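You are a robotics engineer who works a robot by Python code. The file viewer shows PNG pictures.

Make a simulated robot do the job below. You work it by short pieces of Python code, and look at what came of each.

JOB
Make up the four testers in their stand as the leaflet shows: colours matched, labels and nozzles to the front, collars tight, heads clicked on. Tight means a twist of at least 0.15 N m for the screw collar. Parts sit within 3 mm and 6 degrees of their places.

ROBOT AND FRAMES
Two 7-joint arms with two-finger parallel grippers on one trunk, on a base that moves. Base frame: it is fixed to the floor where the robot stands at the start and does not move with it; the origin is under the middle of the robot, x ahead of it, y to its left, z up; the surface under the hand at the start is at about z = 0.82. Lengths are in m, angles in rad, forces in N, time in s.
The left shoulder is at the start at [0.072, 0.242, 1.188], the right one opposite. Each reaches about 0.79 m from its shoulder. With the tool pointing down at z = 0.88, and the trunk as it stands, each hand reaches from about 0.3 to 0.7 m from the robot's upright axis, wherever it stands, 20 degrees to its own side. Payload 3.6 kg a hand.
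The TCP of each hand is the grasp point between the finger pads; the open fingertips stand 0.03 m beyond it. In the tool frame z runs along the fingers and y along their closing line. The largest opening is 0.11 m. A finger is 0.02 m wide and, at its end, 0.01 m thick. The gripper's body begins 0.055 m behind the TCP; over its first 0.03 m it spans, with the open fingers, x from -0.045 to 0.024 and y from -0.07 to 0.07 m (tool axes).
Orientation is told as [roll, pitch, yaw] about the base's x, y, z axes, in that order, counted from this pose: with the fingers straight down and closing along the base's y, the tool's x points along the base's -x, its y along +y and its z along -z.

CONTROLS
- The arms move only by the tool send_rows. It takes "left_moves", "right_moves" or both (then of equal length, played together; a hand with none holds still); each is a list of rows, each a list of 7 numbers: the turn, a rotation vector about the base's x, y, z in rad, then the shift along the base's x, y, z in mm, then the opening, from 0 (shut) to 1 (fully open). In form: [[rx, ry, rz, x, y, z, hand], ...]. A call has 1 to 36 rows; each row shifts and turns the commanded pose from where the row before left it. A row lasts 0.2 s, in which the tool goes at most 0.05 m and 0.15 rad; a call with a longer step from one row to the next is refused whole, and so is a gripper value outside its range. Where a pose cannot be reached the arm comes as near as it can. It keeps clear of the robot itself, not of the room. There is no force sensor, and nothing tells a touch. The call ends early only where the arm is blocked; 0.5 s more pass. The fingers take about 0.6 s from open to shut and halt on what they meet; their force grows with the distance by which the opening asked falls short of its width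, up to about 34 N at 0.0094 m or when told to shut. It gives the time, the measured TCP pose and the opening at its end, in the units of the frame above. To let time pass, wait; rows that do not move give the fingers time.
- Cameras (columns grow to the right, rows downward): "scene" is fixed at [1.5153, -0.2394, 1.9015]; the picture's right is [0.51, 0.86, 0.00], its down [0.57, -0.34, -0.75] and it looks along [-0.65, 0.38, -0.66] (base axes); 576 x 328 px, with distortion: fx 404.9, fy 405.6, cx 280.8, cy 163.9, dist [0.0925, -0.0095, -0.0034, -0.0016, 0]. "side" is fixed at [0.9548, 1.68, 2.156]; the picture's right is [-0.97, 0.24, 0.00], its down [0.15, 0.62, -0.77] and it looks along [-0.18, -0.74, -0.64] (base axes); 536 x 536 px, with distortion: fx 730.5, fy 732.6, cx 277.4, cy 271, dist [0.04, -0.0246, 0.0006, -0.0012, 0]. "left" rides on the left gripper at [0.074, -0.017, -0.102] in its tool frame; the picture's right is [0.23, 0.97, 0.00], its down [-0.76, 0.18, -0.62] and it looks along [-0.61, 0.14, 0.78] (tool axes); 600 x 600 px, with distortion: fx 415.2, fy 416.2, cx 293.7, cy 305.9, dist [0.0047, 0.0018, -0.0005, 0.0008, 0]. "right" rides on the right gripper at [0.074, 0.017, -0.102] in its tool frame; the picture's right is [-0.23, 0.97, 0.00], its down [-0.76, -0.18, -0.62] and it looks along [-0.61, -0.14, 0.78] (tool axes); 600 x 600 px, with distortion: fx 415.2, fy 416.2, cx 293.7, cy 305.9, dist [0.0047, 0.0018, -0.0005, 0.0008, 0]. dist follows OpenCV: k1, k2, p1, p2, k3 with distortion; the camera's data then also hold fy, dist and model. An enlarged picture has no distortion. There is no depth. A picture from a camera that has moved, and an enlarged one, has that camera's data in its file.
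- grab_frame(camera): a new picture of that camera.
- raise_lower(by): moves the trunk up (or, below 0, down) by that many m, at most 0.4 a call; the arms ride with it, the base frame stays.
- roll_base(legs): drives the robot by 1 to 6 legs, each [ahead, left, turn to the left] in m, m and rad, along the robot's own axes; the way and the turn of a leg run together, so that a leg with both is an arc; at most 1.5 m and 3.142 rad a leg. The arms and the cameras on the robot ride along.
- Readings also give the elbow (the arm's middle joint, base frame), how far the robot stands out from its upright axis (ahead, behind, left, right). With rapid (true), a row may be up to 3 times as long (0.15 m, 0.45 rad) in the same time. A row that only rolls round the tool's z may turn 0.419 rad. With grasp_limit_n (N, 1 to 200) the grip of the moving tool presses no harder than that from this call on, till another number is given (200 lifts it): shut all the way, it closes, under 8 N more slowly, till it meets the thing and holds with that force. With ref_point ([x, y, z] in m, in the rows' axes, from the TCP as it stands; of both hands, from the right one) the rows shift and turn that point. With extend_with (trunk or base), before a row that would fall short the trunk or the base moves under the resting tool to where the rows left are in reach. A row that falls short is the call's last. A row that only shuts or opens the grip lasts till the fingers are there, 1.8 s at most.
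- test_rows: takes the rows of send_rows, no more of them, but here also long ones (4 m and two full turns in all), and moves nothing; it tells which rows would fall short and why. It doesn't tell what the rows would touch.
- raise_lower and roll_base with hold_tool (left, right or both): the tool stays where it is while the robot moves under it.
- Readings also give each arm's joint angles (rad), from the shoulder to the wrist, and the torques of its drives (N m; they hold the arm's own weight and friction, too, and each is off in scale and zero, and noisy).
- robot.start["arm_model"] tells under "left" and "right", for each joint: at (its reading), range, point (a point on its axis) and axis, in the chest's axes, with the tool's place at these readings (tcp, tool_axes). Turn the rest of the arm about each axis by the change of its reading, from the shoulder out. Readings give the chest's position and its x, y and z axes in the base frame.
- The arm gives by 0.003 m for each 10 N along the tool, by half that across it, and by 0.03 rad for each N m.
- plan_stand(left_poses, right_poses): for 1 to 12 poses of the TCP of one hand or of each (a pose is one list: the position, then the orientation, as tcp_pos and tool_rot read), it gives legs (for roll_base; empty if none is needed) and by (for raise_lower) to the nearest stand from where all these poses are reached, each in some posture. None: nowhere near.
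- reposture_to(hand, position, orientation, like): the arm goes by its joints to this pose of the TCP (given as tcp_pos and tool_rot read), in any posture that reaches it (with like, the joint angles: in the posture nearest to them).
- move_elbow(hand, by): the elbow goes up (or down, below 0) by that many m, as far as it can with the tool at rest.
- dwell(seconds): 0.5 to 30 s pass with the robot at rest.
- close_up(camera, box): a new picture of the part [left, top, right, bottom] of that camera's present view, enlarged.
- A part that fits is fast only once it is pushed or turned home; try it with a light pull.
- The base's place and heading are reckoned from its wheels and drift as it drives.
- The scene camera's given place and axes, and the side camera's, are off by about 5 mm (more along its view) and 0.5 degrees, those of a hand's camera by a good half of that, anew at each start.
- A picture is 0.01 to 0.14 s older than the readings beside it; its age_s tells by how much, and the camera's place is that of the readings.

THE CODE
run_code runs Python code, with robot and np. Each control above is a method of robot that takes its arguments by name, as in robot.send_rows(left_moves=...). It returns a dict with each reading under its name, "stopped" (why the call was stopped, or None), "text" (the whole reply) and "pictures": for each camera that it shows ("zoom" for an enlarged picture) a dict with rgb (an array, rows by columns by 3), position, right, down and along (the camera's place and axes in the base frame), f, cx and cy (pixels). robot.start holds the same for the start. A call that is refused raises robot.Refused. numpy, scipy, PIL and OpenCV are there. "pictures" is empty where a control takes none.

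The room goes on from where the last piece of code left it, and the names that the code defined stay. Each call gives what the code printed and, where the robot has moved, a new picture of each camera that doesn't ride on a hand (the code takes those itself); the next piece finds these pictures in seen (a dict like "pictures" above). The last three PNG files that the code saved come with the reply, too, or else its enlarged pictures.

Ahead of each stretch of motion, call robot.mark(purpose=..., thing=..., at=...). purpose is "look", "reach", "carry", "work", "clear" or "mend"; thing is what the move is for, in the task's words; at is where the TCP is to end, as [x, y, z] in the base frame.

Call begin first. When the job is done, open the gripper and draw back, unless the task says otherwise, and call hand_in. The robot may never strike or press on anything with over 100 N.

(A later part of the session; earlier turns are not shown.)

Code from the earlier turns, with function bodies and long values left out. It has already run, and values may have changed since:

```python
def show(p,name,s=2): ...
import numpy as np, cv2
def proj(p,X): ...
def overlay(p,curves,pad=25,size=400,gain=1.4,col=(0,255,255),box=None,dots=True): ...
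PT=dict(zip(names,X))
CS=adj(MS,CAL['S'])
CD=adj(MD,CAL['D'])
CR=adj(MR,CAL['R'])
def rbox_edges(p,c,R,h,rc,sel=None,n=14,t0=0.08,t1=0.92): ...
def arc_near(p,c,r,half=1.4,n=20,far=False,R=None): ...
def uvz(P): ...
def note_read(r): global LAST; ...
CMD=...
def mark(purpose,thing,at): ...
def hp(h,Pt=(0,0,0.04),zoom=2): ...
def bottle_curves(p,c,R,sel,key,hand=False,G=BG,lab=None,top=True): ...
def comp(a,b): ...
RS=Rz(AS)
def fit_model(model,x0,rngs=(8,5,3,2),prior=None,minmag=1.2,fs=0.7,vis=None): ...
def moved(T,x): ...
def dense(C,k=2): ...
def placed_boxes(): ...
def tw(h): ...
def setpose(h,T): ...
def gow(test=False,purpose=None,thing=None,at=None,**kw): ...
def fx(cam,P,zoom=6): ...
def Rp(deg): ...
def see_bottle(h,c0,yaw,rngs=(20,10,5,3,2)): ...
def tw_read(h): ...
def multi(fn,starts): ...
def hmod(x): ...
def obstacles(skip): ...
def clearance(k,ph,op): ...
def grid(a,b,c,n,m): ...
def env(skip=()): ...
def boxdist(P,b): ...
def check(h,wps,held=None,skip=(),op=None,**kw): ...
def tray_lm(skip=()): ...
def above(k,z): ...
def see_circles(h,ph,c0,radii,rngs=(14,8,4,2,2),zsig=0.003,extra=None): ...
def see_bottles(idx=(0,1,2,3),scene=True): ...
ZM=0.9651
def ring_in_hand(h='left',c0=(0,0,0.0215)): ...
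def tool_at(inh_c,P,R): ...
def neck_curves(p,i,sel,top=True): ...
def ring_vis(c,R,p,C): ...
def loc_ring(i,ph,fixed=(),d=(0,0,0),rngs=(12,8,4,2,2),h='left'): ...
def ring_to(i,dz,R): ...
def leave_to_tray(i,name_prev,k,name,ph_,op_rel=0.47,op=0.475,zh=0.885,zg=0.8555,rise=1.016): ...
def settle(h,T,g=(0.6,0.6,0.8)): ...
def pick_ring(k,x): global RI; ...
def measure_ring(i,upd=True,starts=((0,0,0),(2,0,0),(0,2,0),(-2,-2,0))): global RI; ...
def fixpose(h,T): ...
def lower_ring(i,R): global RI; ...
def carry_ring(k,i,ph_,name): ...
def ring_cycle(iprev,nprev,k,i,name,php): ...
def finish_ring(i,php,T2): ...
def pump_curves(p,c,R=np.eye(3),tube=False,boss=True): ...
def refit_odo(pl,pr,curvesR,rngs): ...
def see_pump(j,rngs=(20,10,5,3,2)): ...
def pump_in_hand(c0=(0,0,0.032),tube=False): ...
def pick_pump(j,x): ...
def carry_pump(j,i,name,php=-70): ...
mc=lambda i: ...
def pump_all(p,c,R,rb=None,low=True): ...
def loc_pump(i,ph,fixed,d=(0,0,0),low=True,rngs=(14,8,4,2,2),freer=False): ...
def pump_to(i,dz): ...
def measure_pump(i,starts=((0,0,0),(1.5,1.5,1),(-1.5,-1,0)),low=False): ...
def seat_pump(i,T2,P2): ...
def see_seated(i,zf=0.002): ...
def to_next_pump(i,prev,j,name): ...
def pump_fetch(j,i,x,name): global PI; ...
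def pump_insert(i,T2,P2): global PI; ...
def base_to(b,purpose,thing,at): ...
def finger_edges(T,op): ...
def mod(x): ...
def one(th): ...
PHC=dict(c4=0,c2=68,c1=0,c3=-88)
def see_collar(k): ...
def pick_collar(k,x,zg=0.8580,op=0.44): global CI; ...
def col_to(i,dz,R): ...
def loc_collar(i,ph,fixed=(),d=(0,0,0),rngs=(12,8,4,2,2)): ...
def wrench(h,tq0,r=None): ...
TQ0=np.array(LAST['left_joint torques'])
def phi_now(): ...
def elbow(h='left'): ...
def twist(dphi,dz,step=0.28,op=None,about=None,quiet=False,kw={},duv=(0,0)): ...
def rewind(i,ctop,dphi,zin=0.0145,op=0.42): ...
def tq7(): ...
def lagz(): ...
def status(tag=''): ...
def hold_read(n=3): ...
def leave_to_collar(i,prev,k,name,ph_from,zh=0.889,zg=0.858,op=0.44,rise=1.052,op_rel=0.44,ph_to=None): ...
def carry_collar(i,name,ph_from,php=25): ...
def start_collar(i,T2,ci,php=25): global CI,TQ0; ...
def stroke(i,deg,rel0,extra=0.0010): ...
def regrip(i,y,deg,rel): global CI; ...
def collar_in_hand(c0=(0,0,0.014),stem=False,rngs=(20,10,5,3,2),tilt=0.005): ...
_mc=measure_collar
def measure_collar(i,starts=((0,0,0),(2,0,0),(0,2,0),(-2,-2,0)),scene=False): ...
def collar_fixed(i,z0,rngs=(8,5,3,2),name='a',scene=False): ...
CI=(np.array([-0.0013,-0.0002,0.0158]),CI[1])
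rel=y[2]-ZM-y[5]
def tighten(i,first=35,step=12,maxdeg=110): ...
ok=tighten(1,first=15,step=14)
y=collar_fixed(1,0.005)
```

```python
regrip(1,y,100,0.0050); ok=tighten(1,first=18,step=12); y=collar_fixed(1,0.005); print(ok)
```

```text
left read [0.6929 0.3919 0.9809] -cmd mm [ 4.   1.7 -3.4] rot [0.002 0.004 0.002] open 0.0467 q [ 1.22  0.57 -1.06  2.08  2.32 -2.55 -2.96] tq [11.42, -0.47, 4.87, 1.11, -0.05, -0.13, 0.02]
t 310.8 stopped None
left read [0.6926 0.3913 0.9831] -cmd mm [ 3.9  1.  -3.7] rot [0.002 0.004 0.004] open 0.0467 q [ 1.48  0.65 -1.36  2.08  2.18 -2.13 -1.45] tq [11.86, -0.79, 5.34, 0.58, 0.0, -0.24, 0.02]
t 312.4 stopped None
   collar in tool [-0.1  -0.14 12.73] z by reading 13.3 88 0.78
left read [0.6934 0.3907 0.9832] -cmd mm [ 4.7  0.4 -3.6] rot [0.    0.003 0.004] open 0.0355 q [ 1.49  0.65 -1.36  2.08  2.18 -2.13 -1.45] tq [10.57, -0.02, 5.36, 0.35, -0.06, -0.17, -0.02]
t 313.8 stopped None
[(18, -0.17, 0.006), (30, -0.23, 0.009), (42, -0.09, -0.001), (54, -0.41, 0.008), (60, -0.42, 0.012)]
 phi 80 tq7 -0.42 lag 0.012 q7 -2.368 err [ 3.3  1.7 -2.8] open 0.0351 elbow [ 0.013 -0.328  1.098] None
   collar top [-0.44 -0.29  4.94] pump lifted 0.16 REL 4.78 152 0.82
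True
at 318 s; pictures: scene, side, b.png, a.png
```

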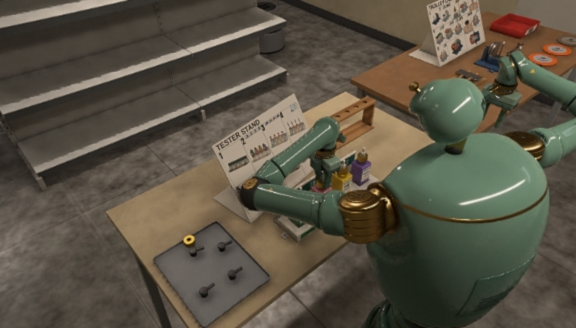

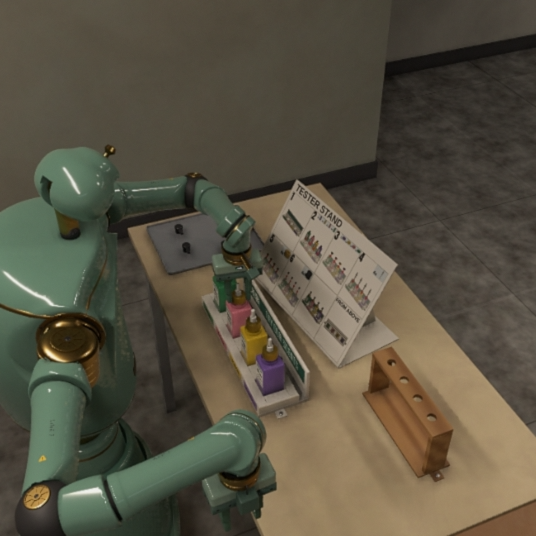

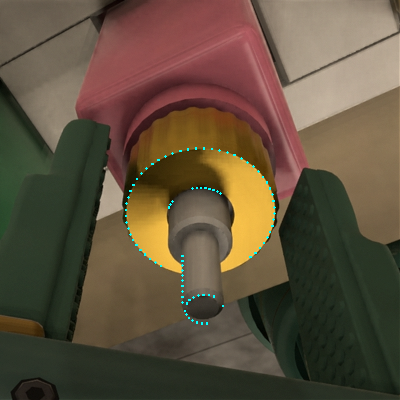

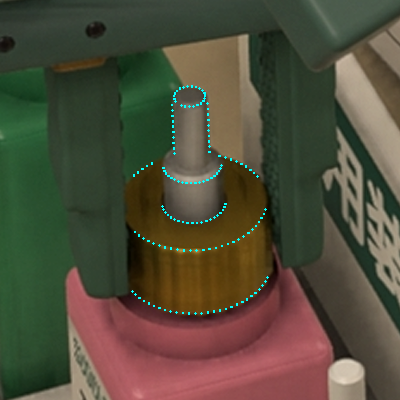

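```python
PHC['c1']=-180; k='c1'; print(clearance(k,-180,0.047))
r=leave_to_collar(1,'collar on rose bottle',k,'fourth collar',-280); print(elbow())
x,inf,ph=see_collar(k); y=collar_fixed(1,0.005,name='b',scene=True)
if r and inf['inl']>0.55 and inf['n']>100 and np.linalg.norm(x-PT[k])<0.006:
    r=pick_collar(k,x,zg=0.8595,op=0.43)
    if 0.034<r['left_opening']<0.037:
        r=carry_collar(0,'fourth collar',PHC[k],35)
        if r: T2,ci=measure_collar(0,scene=False)
```

```text
0.00620968513559174
left read [0.6913 0.3924 0.9839] -cmd mm [ 2.5  2.1 -2.1] rot [0.003 0.007 0.003] open 0.048 q [ 1.33  0.61 -1.18  2.08  2.24 -2.36 -2.38] tq [10.89, -0.46, 5.37, 0.52, -0.03, -0.2, -0.06]
t 318.8 stopped None
clear mm left {'board': (49, 0), 'b0': (19, 16)}
TEST 21 rows: every row is in reach
left read [ 0.6197 -0.0638  0.8891] -cmd mm [ 6.8 -0.5 -2.1] rot [-0.002  0.005 -0.003] open 0.048 q [ 1.14  1.18 -1.08  1.1   1.93 -1.72 -2.5 ] tq [9.29, 4.99, 4.84, 0.56, -0.06, -0.16, 0.03]
t 323.6 stopped None
[ 0.108 -0.483  1.122]
seen-expected mm [-0.65  3.09  0.44] 128 0.31 1.0
   collar top [-0.31 -0.31  4.88] pump lifted -0.11 REL 4.99 384 0.81
true-read [-1.9 -0.2 -0.5] OH [ 3.4  0.7 -1.6]
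left read [ 0.618  -0.06    0.8584] -cmd mm [ 4.4  2.  -2.7] rot [-0.002  0.005 -0.003] open 0.048 q [ 1.09  1.15 -1.08  1.06  1.89 -1.64 -2.54] tq [9.82, 5.48, 4.79, 0.47, -0.04, -0.13, 0.03]
t 324.9 stopped None
collar in hand [ 0.71 -0.08 14.36] 14.5 128 0.54 0.82
left read [ 0.6179 -0.0599  0.858 ] -cmd mm [ 4.3  2.1 -3.1] rot [-0.004  0.     0.005] open 0.0353 q [ 1.09  1.15 -1.08  1.05  1.89 -1.64 -2.53] tq [9.37, 5.04, 4.85, 0.44, -0.05, -0.13, -0.03]
t 326.0 stopped None
collar in hand [ 0.7  -0.05 13.99] 14.1 117 0.64 0.81
clear mm left {}
TEST 37 rows: every row is in reach
left read [0.7173 0.2931 1.025 ] -cmd mm [ 5.9  0.9 -1.4] rot [ 0.001 -0.001 -0.003] open 0.0353 q [ 1.79  1.01 -1.56  2.24  2.29 -1.96  2.73] tq [9.54, -0.5, 5.39, -0.42, -0.05, -0.11, -0.02]
t 334.0 stopped None
243 deg [-0.31 -0.16 -0.11] | collar top-axis [ 1.68 -0.03 46.81] inhand [ 1.15 -0.1  13.55] 300 0.4 0.81
243 deg [-0.31 -0.16 -0.11] | collar top-axis [ 1.68 -0.03 46.81] inhand [ 1.15 -0.1  13.55] 300 0.4 0.81
243 deg [-0.31 -0.16 -0.11] | collar top-axis [ 1.68 -0.03 46.81] inhand [ 1.15 -0.11 13.55] 300 0.4 0.81
243 deg [-0.31 -0.16 -0.11] | collar top-axis [ 1.67 -0.04 46.81] inhand [ 1.15 -0.1  13.55] 300 0.4 0.81
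at 334 s; pictures: scene, side, b.png, a.png
```

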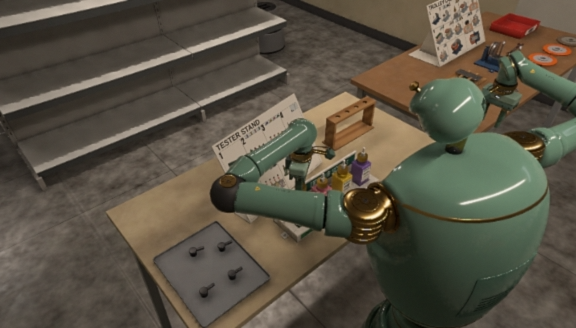

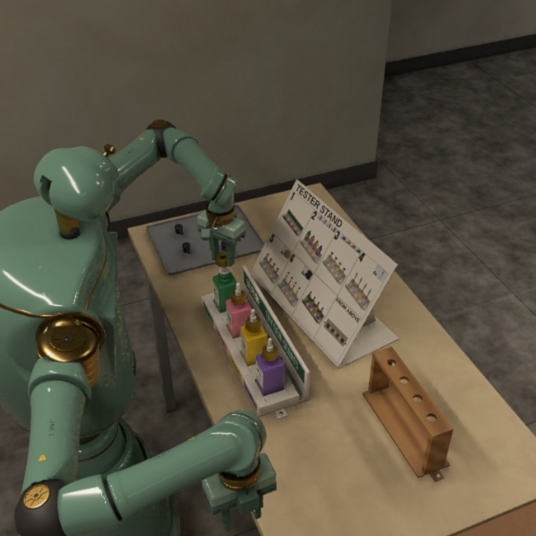

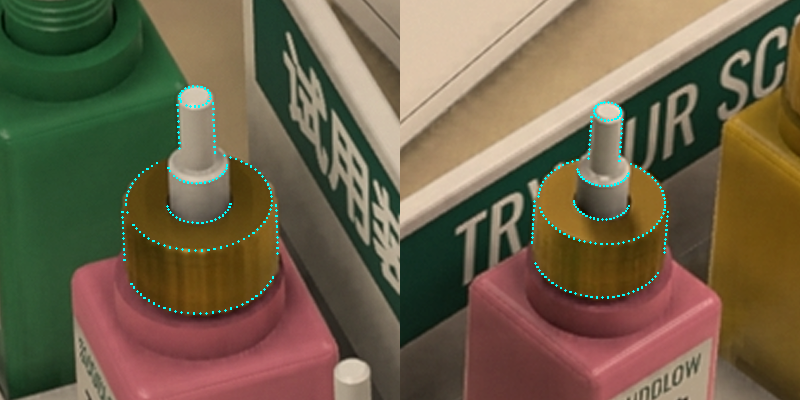

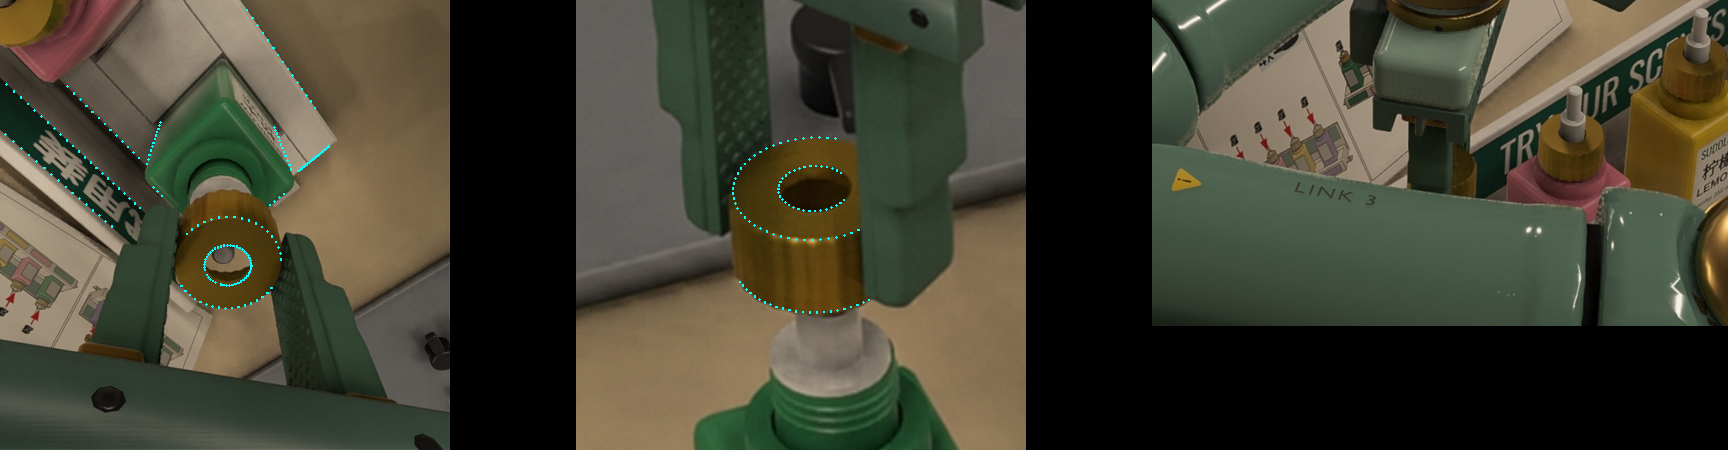

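```python
ok=start_collar(0,T2,ci,35); print(ok)
```

```text
true-read [-0.4  1.4  0.5]
252 deg [-0.4  -0.07 -0.04] | collar top-axis [-2.02  0.53 22.23] inhand [ 0.63 -0.22 14.11] 300 0.35 0.84
252 deg [-0.4  -0.07 -0.04] | collar top-axis [-2.03  0.51 22.21] inhand [ 0.62 -0.22 14.12] 300 0.35 0.84
true-read [-0.8  2.2  0.8]
left read [0.7171 0.2921 0.9923] -cmd mm [ 5.2  0.4 -2.1] rot [ 0.001 -0.001 -0.003] open 0.0353 q [ 1.7   1.02 -1.57  2.25  2.16 -1.89  2.7 ] tq [8.97, -0.9, 5.21, -0.4, 0.01, -0.19, -0.08]
t 336.9 stopped None
263 deg [-0.51  0.29 -0.18] | collar top-axis [ 2.42 -1.16 12.73] inhand [ 0.48 -0.15 14.33] 299 0.28 0.88
263 deg [-0.64  0.35 -0.15] | collar top-axis [ 2.67 -0.74 13.07] inhand [ 0.61 -0.23 13.98] 302 0.32 0.87
265 deg [-0.49  0.29 -0.18] | collar top-axis [ 2.41 -1.21 12.69] inhand [ 0.45 -0.15 14.43] 298 0.27 0.89
exerted (array([-1.2,  1.2, -0.1]), array([-0.25, -0.29, -0.13]))
left read [0.7164 0.2939 0.9905] -cmd mm [ 5.8  1.9 -1. ] rot [ 0.    -0.003 -0.003] open 0.0353 q [ 1.69  1.01 -1.58  2.24  2.15 -1.89  2.7 ] tq [8.81, -0.81, 4.38, -0.15, -0.03, -0.08, -0.05]
t 337.4 stopped None
exerted (array([-0.5,  1.3, -2.7]), array([-0.14, -0.11, -0.1 ]))
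   collar top [ 0.86 -1.08 10.6 ] pump lifted 0.26 REL 10.35 151 0.77
True
at 337 s; pictures: scene, side, a.png, b.png
```

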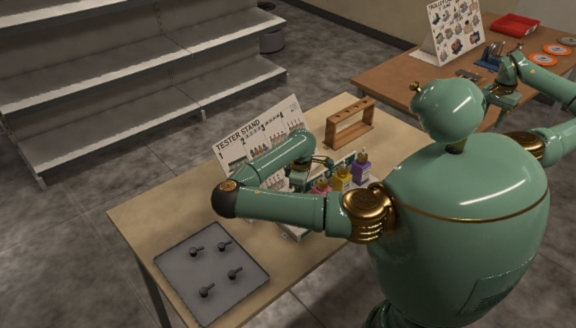

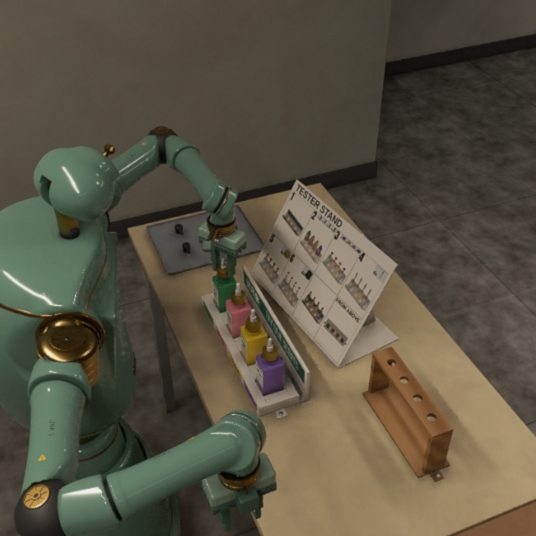

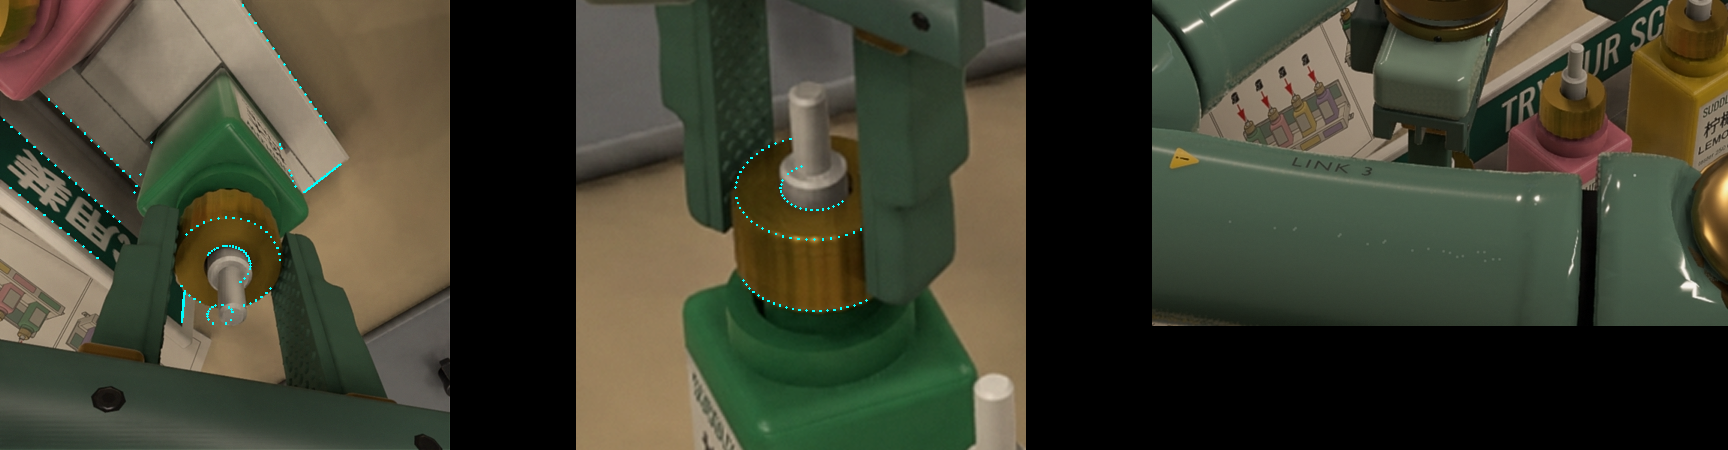

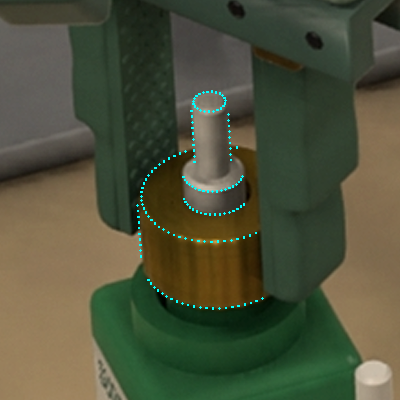

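```python
mark('work','screw collar on pine bottle',CMD['left'][0]-[0,0,0.006])
r=twist(-335,-0.0043,step=0.30,quiet=True,duv=(-0.0006,0.0007)); status(); y=collar_fixed(0,0.0080); rel=y[2]-ZM-y[5]
if abs(rel-0.0080)<0.0008 and not r['stopped']: regrip(0,y,335,rel); status()
```

```text
phi 60 tq7 -0.07 lag 0.006 q7 -2.801 err [4.6 0.1 0. ] open 0.0353 elbow [ 0.066 -0.417  1.078] None
   collar top [-0.4  -0.58  7.81] pump lifted 0.29 REL 7.52 155 0.83
left read [0.7154 0.2924 0.986 ] -cmd mm [ 5.4 -0.1 -1.2] rot [0.    0.001 0.005] open 0.0462 q [ 1.08  0.88 -0.87  2.24  2.37 -2.53 -2.79] tq [9.39, 1.24, 4.71, 0.9, -0.01, -0.22, 0.03]
t 342.5 stopped None
left read [0.7142 0.2928 0.9866] -cmd mm [ 3.4  0.4 -2.7] rot [ 0.003 -0.003  0.004] open 0.0462 q [ 1.88  1.   -1.8   2.24  2.12 -1.73  2.62] tq [9.08, -1.56, 5.06, -0.62, -0.07, -0.13, -0.08]
t 346.3 stopped None
   collar in tool [ 0.79  0.09 13.6 ] z by reading 14.3 84 0.67
left read [0.7138 0.2932 0.9876] -cmd mm [ 3.   0.8 -1.7] rot [ 0.005 -0.004  0.005] open 0.0353 q [ 1.88  1.   -1.8   2.23  2.12 -1.73  2.62] tq [9.27, -0.82, 5.29, -0.32, -0.13, -0.14, -0.03]
t 347.8 stopped None
 phi 35 tq7 -0.03 lag 0.005 q7 2.621 err [ 3.   0.8 -1.7] open 0.0353 elbow [ 0.053 -0.434  1.214] None
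at 348 s; pictures: scene, side, a.png, b.png
```

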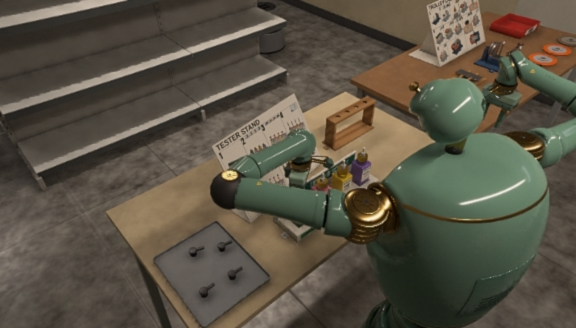

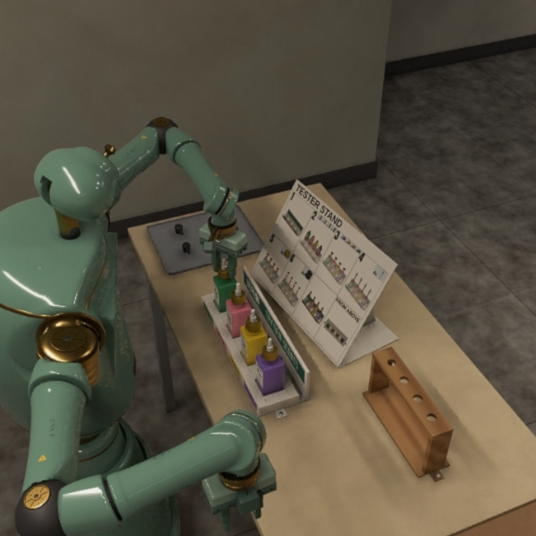

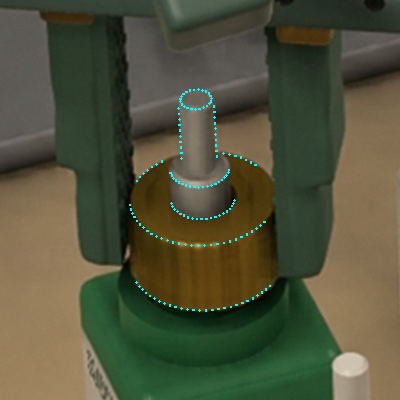

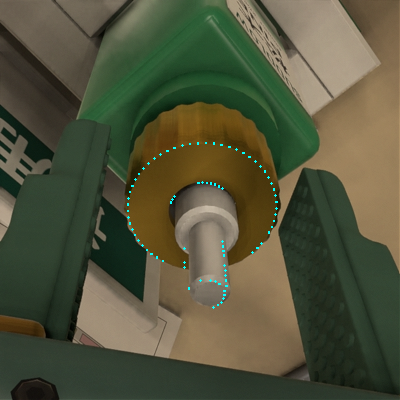

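```python
y=stroke(0,295,0.0076,extra=0.0018); rel=y[2]-ZM-y[5]
if tq7()>-0.2 and rel>0.0050:
    regrip(0,y,120,rel); ok=tighten(0,first=20,step=14,maxdeg=150)
else: ok=tighten(0,first=10,step=10)
y=collar_fixed(0,0.005); print(ok)
```

```text
phi 100 tq7 0.02 lag -0.001 q7 -2.224 err [ 3.4  1.2 -0.7] open 0.0353 elbow [ 0.062 -0.424  1.098] None
   collar top [-0.55 -0.12  5.38] pump lifted 0.17 REL 5.21 157 0.84
left read [0.7145 0.2933 0.983 ] -cmd mm [ 2.9  1.  -2.1] rot [ 0.003  0.001 -0.003] open 0.0464 q [ 1.19  0.94 -1.02  2.24  2.27 -2.34 -2.23] tq [8.91, 1.12, 5.16, 0.33, -0.09, -0.14, -0.09]
t 352.7 stopped None
left read [0.7143 0.2945 0.9843] -cmd mm [ 3.5  2.1 -2.7] rot [-0.001 -0.001  0.004] open 0.0464 q [ 1.5   1.   -1.36  2.24  2.18 -2.05 -0.27] tq [8.99, 0.73, 5.14, 0.21, -0.08, -0.21, -0.08]
t 354.6 stopped None
   collar in tool [-1.   -1.15 13.94] z by reading 14.3 77 0.77
left read [0.7159 0.2933 0.9849] -cmd mm [ 3.6  0.8 -2.1] rot [-0.001 -0.001  0.001] open 0.0354 q [ 1.5   1.   -1.36  2.24  2.18 -2.05 -0.28] tq [10.04, -0.04, 5.19, -0.09, 0.02, -0.27, 0.05]
t 356.3 stopped None
[(20, -0.09, 0.002), (34, -0.11, 0.004), (48, -0.01, 0.003), (62, -0.09, 0.007), (76, -0.03, 0.006), (90, -0.19, 0.008), (104, -0.19, 0.003), (118, 0.03, 0.004), (132, -0.39, 0.012), (138, -0.37, 0.007)]
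 phi 82 tq7 -0.37 lag 0.007 q7 -2.477 err [ 4.   1.4 -0.6] open 0.0353 elbow [ 0.064 -0.425  1.091] None
   collar top [-0.   -0.56  4.77] pump lifted 0.25 REL 4.52 157 0.82
True
at 366 s; pictures: scene, side, b.png, a.png
```

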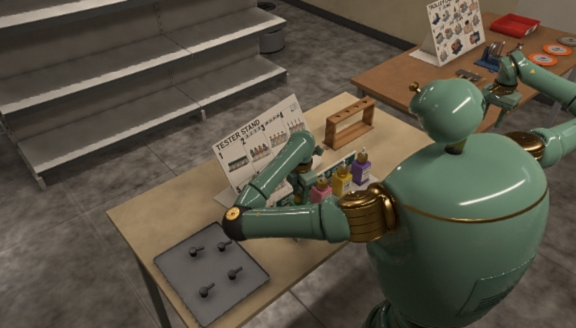

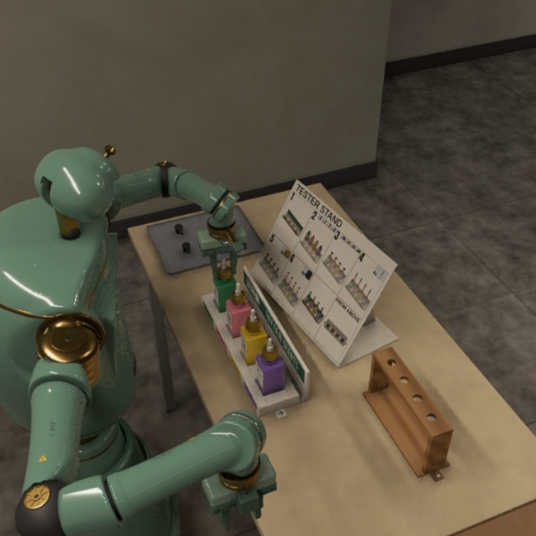

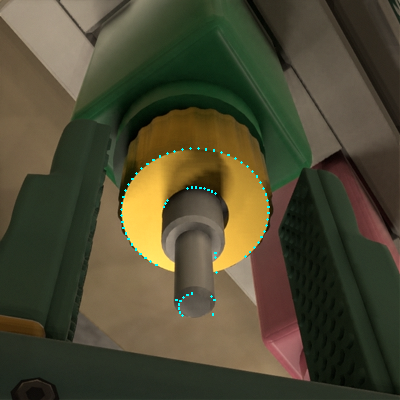

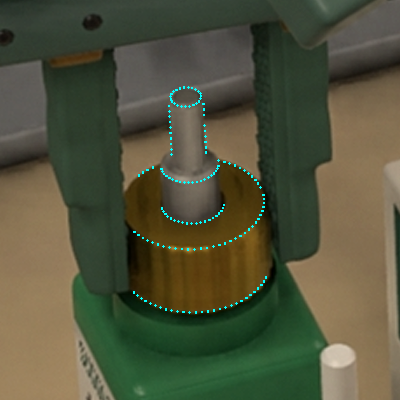

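```python
NZ={}
for j in range(1,5):
    d=uvz(PT['n%d'%j])-uvz(PT['h%d'%j]); NZ['h%d'%j]=np.degrees(np.arctan2(d[1],d[0])); PHC['h%d'%j]=NZ['h%d'%j]-180; print(j,NZ['h%d'%j],clearance('h%d'%j,PHC['h%d'%j],0.038))
k='h3'; r=leave_to_collar(0,'collar on pine bottle',k,'first head',-278,zh=0.892,zg=0.857,op=0.35); print(elbow())
y=collar_fixed(0,0.005,name='b',scene=True)
ph=hp('left',(-0.008,0,0.05),3); show(ph,'a',1.5)
```

```text
1 70.38690611211179 0.030924271887654616
2 77.07236157152626 0.030472020809719887
3 83.20938357181284 0.04568663000927014
4 86.37573089145597 0.04101420552834726
left read [0.7161 0.2934 0.9846] -cmd mm [ 3.8  0.9 -0.7] rot [ 0.001  0.004 -0.   ] open 0.0481 q [ 1.16  0.92 -0.96  2.24  2.31 -2.41 -2.49] tq [9.2, 1.01, 4.98, 0.49, 0.04, -0.25, -0.08]
t 366.7 stopped None
clear mm left {'board': (50, 0)}
TEST 33 rows: every row is in reach
left read [0.7996 0.0161 0.8936] -cmd mm [ 3.2  3.1 -0.6] rot [ 0.001 -0.006  0.001] open 0.038 q [ 1.12  1.79 -1.43  2.05  1.85 -1.33 -0.77] tq [2.77, 4.4, 4.7, -0.42, -0.1, -0.16, -0.09]
t 374.5 stopped None
[ 0.251 -0.552  1.21 ]
   collar top [-0.34 -0.02  4.75] pump lifted -0.18 REL 4.93 387 0.82
at 374 s; pictures: scene, side, b.png, a.png
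```

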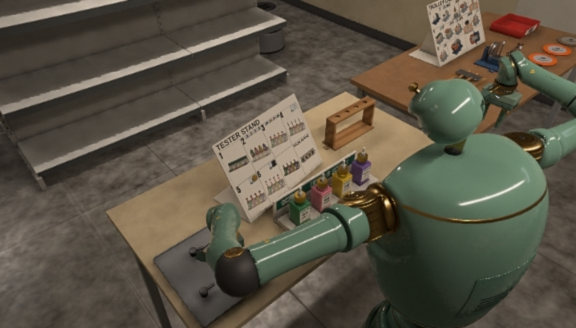

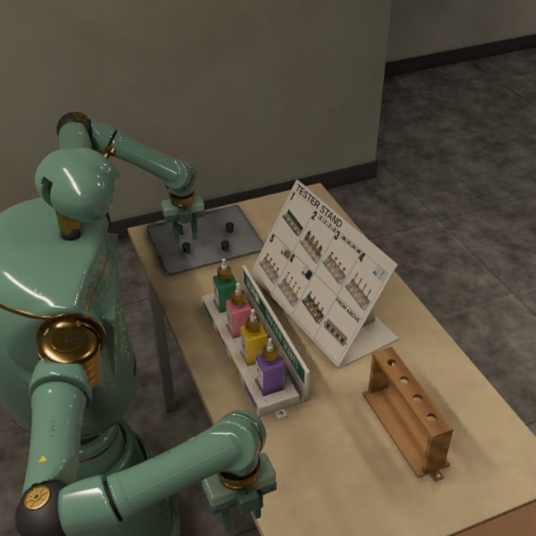

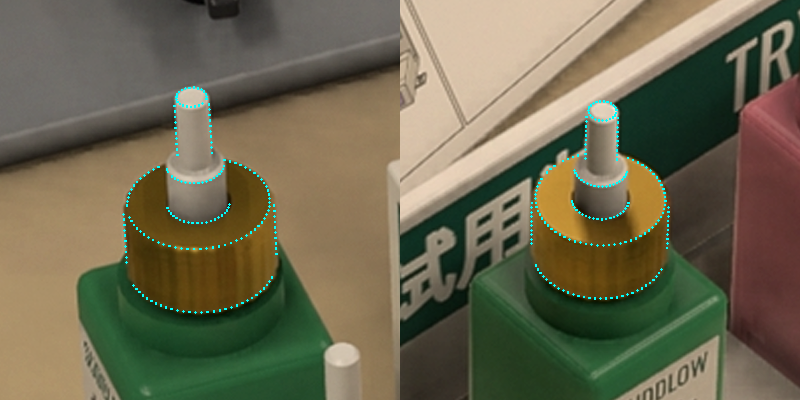

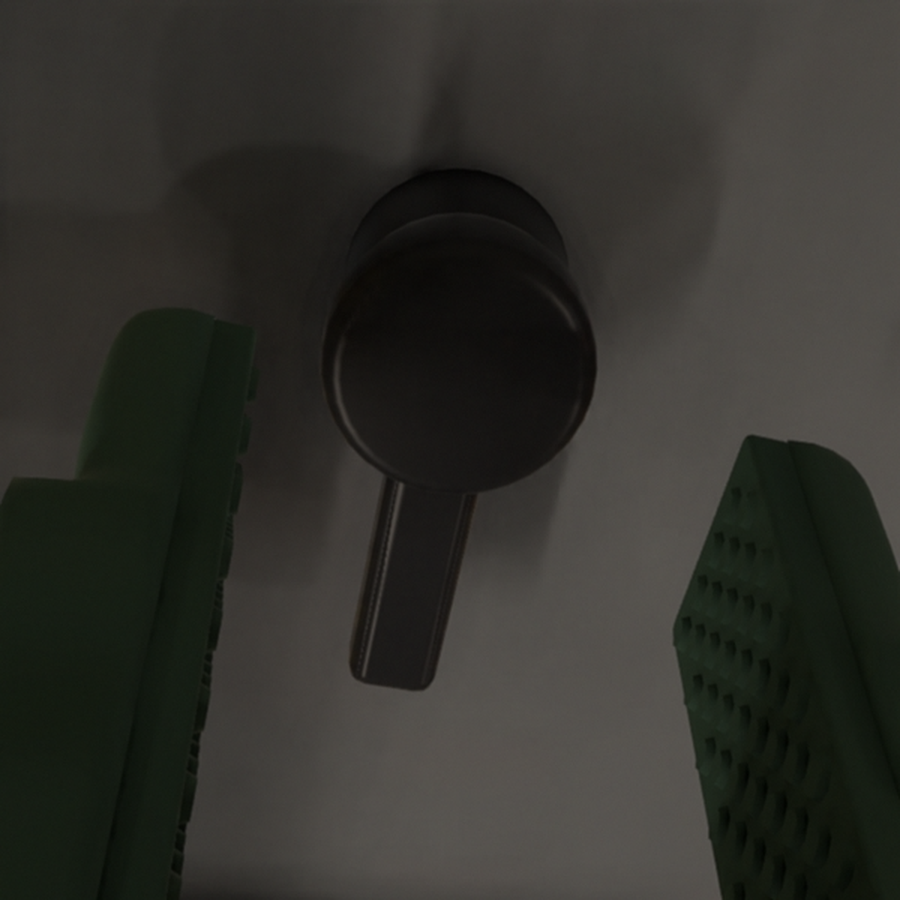

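```python
import inspect
from PIL import Image
ph=hp('left',(-0.008,0,0.05),3)
ps=fx('side',PT['h3']-[0,0,0.01]); pc=fx('scene',PT['h3']-[0,0,0.01])
def sv(p,name,g=1.0,gam=1.0,size=None):
    a=np.clip((p['rgb']/255.)**gam*g*255,0,255).astype(np.uint8); im=Image.fromarray(a)
    if size: im=im.resize((size,int(size*im.size[1]/im.size[0])),Image.LANCZOS)
    im.save(name+'.png')
sv(ph,'a',1.2,0.55,900); sv(ps,'b',1.0,0.7,800); sv(pc,'c',1.0,0.7,900)
print(ph['rgb'].shape,ps['rgb'].shape,pc['rgb'].shape, uvz(tw('left')[0]), phi_now(), {k:np.round(uvz(v),4) for k,v in PT.items() if k[0] in 'hn'})
print(CS.keys() if isinstance(CS,dict) else type(CS))
```

```text
(600, 600, 3) (536, 536, 3) (326, 576, 3) [ 0.0168 -0.4412  0.892 ] -96.79061648191876 {'h1': array([-0.133 , -0.488 ,  0.8419]), 'n1': array([-0.1211, -0.4545,  0.8449]), 'h2': array([-0.0908, -0.4072,  0.8447]), 'n2': array([-0.0832, -0.3743,  0.843 ]), 'h3': array([ 0.0168, -0.4412,  0.8444]), 'n3': array([ 0.0207, -0.4084,  0.8445]), 'h4': array([ 0.0104, -0.5361,  0.8432]), 'n4': array([ 0.0126, -0.5018,  0.8442])}
dict_keys(['cam', 'rgb', 'position', 'right', 'down', 'along', 'f', 'cx', 'cy', '_f'])
at 374 s; pictures: a.png, b.png, c.png
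```

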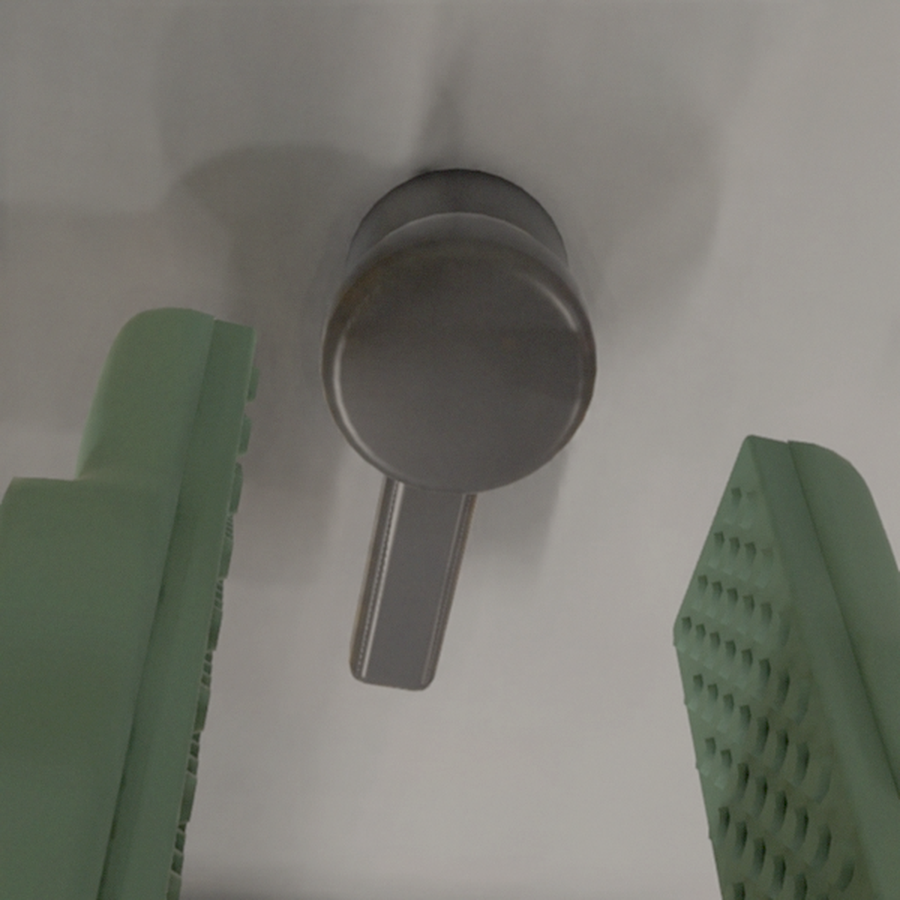

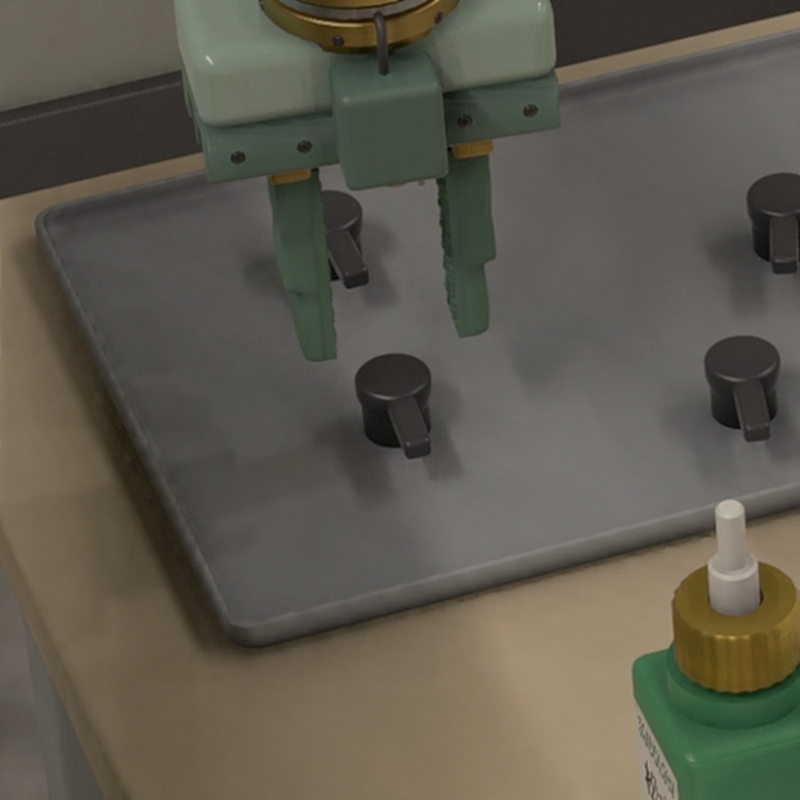

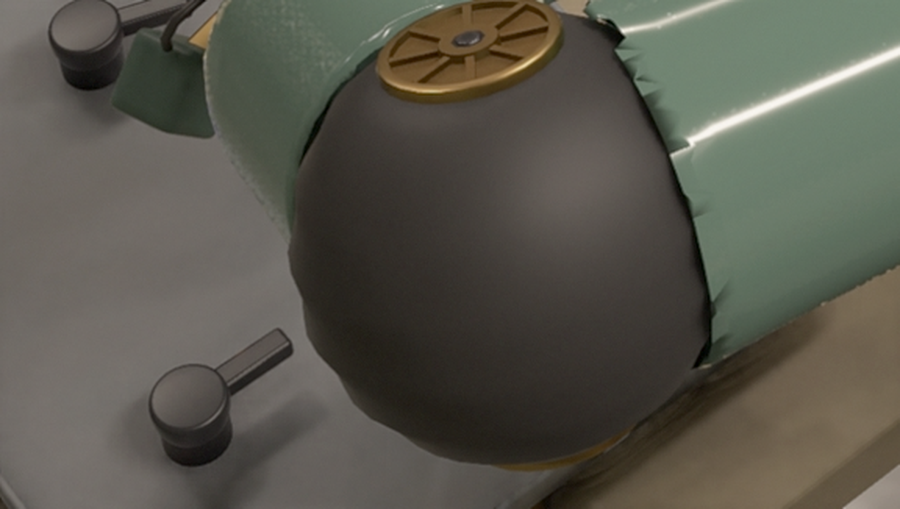

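```python
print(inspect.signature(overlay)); 
pz=hp('left',(-0.006,0,0.058),5); sv(pz,'a',1.3,0.5,900)
def crop(p,P,r=0.04,size=450,gam=0.6):
    uv=proj(p,P)[0]; d=np.dot(np.array(P)-p['position'],p['along']); w=r*p['f']/d
    a=np.clip((p['rgb']/255.)**gam*255*1.1,0,255).astype(np.uint8)
    return Image.fromarray(a).resize((size,size),Image.BICUBIC,box=(max(uv[0]-w,0),max(uv[1]-w,0),min(uv[0]+w,a.shape[1]),min(uv[1]+w,a.shape[0])))
ims=[]
for p in (CS,CD,CR):
    for k in ('h1','h2','h3','h4'):
        try: ims.append(crop(p,PT[k]-[0,0,0.008],0.04,400))
        except Exception as e: print(k,e); ims.append(Image.new('RGB',(400,400)))
M=Image.new('RGB',(1600,1200))
for j,im in enumerate(ims): M.paste(im,(400*(j%4),400*(j//4)))
M.save('b.png')
```

```text
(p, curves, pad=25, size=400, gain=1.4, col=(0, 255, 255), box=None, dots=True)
at 374 s; pictures: a.png, b.png
```

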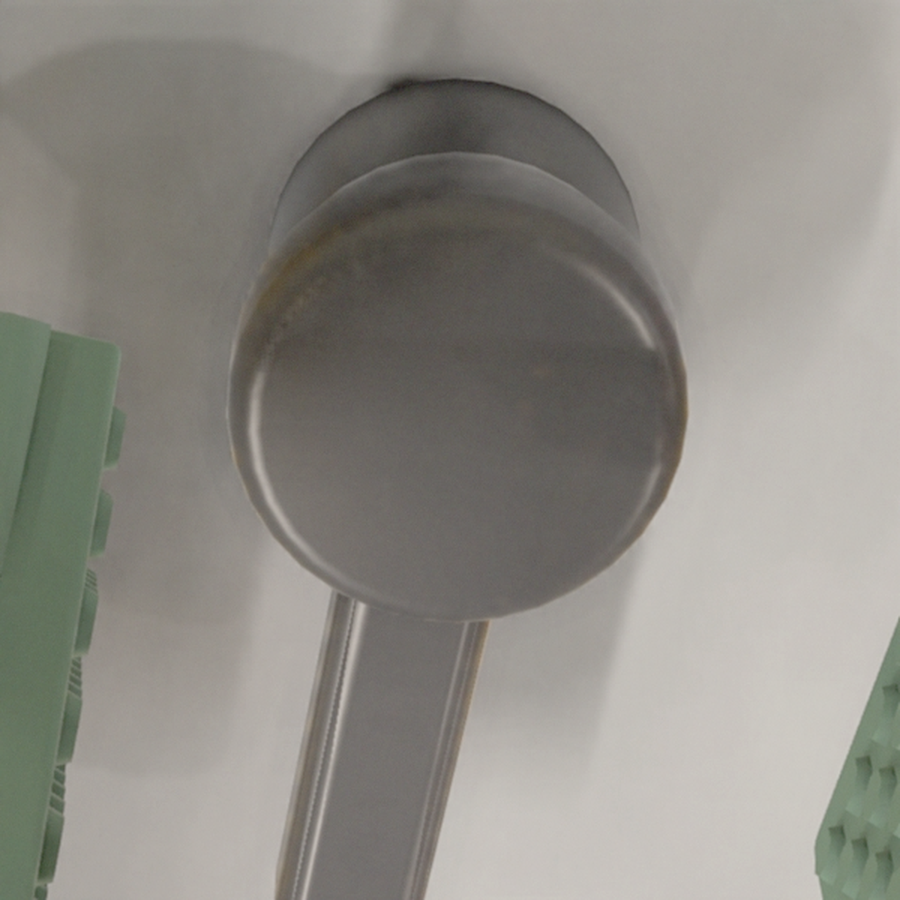

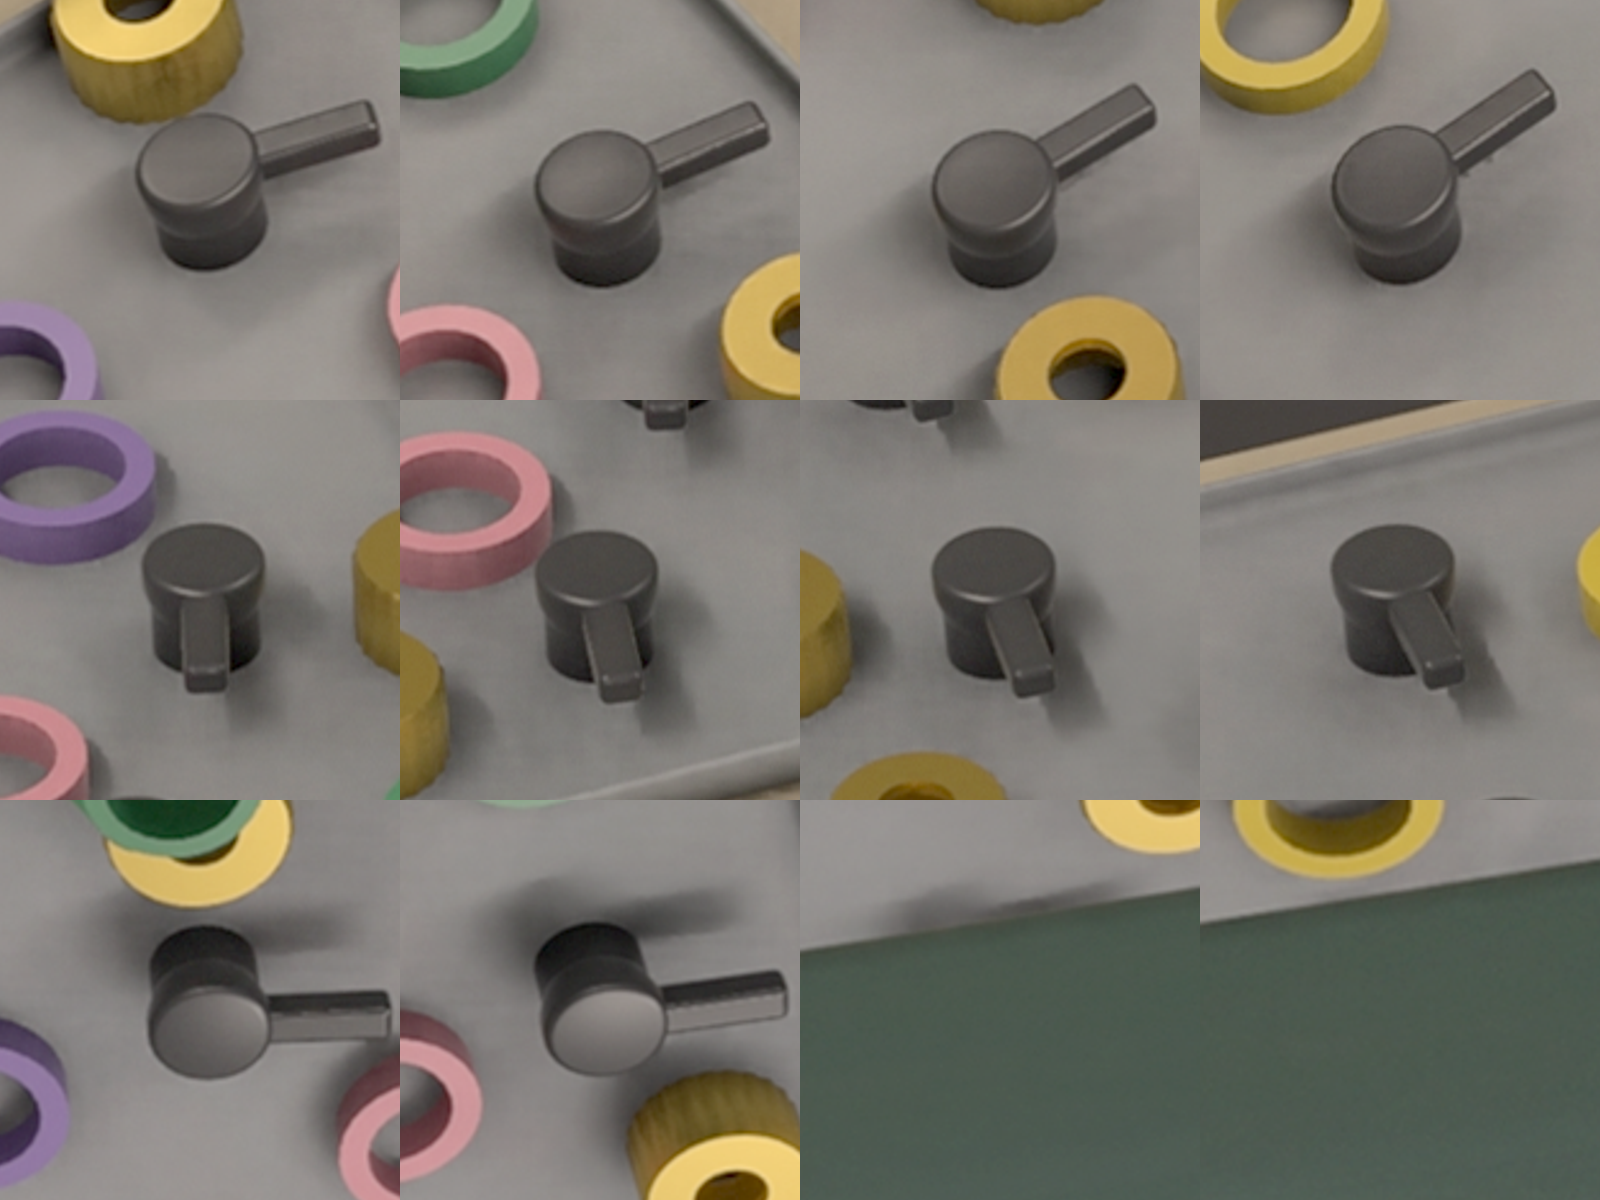

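```python
import dis
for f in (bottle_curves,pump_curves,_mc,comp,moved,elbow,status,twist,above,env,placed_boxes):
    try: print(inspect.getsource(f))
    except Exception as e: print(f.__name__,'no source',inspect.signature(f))
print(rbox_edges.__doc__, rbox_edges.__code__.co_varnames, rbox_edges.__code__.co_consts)
o=rbox_edges(CS,PT['h3'],RS,[0.01,0.004,0.003],0.001); print(type(o),len(o),[np.shape(a) for a in o])
o=arc_near(CS,PT['h3'],0.01); print(type(o),np.shape(o))
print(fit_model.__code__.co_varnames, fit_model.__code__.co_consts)
```

```text
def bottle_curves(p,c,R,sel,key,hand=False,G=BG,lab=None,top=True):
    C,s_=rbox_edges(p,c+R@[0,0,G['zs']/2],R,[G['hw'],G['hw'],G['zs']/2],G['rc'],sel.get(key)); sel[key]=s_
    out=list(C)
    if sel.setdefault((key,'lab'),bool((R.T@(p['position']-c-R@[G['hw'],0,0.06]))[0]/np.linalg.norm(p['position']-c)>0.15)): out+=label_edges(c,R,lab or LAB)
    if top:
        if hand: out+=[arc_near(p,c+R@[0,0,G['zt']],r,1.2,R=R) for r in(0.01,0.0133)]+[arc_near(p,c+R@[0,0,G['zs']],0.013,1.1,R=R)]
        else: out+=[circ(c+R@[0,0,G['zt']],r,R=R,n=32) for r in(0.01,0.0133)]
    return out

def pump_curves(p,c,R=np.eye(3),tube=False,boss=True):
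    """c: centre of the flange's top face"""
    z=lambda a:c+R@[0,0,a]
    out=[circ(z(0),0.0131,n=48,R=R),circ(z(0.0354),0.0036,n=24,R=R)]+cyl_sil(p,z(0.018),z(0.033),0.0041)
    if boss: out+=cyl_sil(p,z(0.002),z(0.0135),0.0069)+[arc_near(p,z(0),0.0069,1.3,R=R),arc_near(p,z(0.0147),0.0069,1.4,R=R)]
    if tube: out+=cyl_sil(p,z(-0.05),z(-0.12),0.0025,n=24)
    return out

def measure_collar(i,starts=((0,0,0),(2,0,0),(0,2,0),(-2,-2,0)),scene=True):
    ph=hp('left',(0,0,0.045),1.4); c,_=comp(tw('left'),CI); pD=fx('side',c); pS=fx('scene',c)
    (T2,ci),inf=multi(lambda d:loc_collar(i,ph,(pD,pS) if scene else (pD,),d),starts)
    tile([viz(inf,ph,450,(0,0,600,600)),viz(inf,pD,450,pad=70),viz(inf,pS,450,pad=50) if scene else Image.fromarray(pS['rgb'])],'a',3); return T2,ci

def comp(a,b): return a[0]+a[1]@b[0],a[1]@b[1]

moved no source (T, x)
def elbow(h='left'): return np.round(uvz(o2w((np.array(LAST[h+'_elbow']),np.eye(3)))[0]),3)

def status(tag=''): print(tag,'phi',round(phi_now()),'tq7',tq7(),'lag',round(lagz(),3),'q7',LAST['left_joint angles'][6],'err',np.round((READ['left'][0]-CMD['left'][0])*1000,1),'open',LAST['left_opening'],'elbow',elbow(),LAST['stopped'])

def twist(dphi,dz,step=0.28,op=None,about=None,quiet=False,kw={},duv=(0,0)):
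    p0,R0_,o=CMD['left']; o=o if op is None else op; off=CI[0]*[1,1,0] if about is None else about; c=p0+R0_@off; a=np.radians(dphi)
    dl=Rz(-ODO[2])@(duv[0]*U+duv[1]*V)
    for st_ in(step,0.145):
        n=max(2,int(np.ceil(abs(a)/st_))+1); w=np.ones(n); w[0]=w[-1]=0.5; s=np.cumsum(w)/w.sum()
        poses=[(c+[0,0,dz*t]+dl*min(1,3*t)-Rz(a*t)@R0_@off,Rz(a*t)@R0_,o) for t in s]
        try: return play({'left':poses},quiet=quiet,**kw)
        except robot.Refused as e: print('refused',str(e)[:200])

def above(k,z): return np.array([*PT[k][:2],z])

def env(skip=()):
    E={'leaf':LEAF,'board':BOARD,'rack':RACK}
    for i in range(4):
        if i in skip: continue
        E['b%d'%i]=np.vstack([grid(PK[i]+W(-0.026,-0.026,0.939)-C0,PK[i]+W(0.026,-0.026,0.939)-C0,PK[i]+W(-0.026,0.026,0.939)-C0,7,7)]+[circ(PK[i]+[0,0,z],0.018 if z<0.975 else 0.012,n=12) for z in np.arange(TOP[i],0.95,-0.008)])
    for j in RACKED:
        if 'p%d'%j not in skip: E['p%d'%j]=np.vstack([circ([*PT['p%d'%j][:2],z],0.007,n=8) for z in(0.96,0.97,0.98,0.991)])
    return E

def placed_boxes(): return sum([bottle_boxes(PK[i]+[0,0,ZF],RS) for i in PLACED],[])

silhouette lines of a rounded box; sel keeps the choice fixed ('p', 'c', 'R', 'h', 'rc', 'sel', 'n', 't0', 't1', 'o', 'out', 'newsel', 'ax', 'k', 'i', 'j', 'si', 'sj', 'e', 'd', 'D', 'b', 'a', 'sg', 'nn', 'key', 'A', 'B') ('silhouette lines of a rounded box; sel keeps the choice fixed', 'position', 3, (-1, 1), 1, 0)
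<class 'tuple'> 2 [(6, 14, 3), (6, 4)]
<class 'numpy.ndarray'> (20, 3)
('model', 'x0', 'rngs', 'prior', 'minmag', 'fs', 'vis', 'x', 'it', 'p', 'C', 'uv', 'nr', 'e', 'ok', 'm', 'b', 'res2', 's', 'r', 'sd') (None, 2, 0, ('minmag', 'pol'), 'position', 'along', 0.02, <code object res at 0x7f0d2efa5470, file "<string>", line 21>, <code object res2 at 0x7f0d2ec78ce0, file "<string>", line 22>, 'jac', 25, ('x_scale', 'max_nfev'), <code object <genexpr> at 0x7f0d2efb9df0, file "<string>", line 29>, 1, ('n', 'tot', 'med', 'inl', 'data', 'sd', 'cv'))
at 374 s; pictures: none, as the robot has not moved
```

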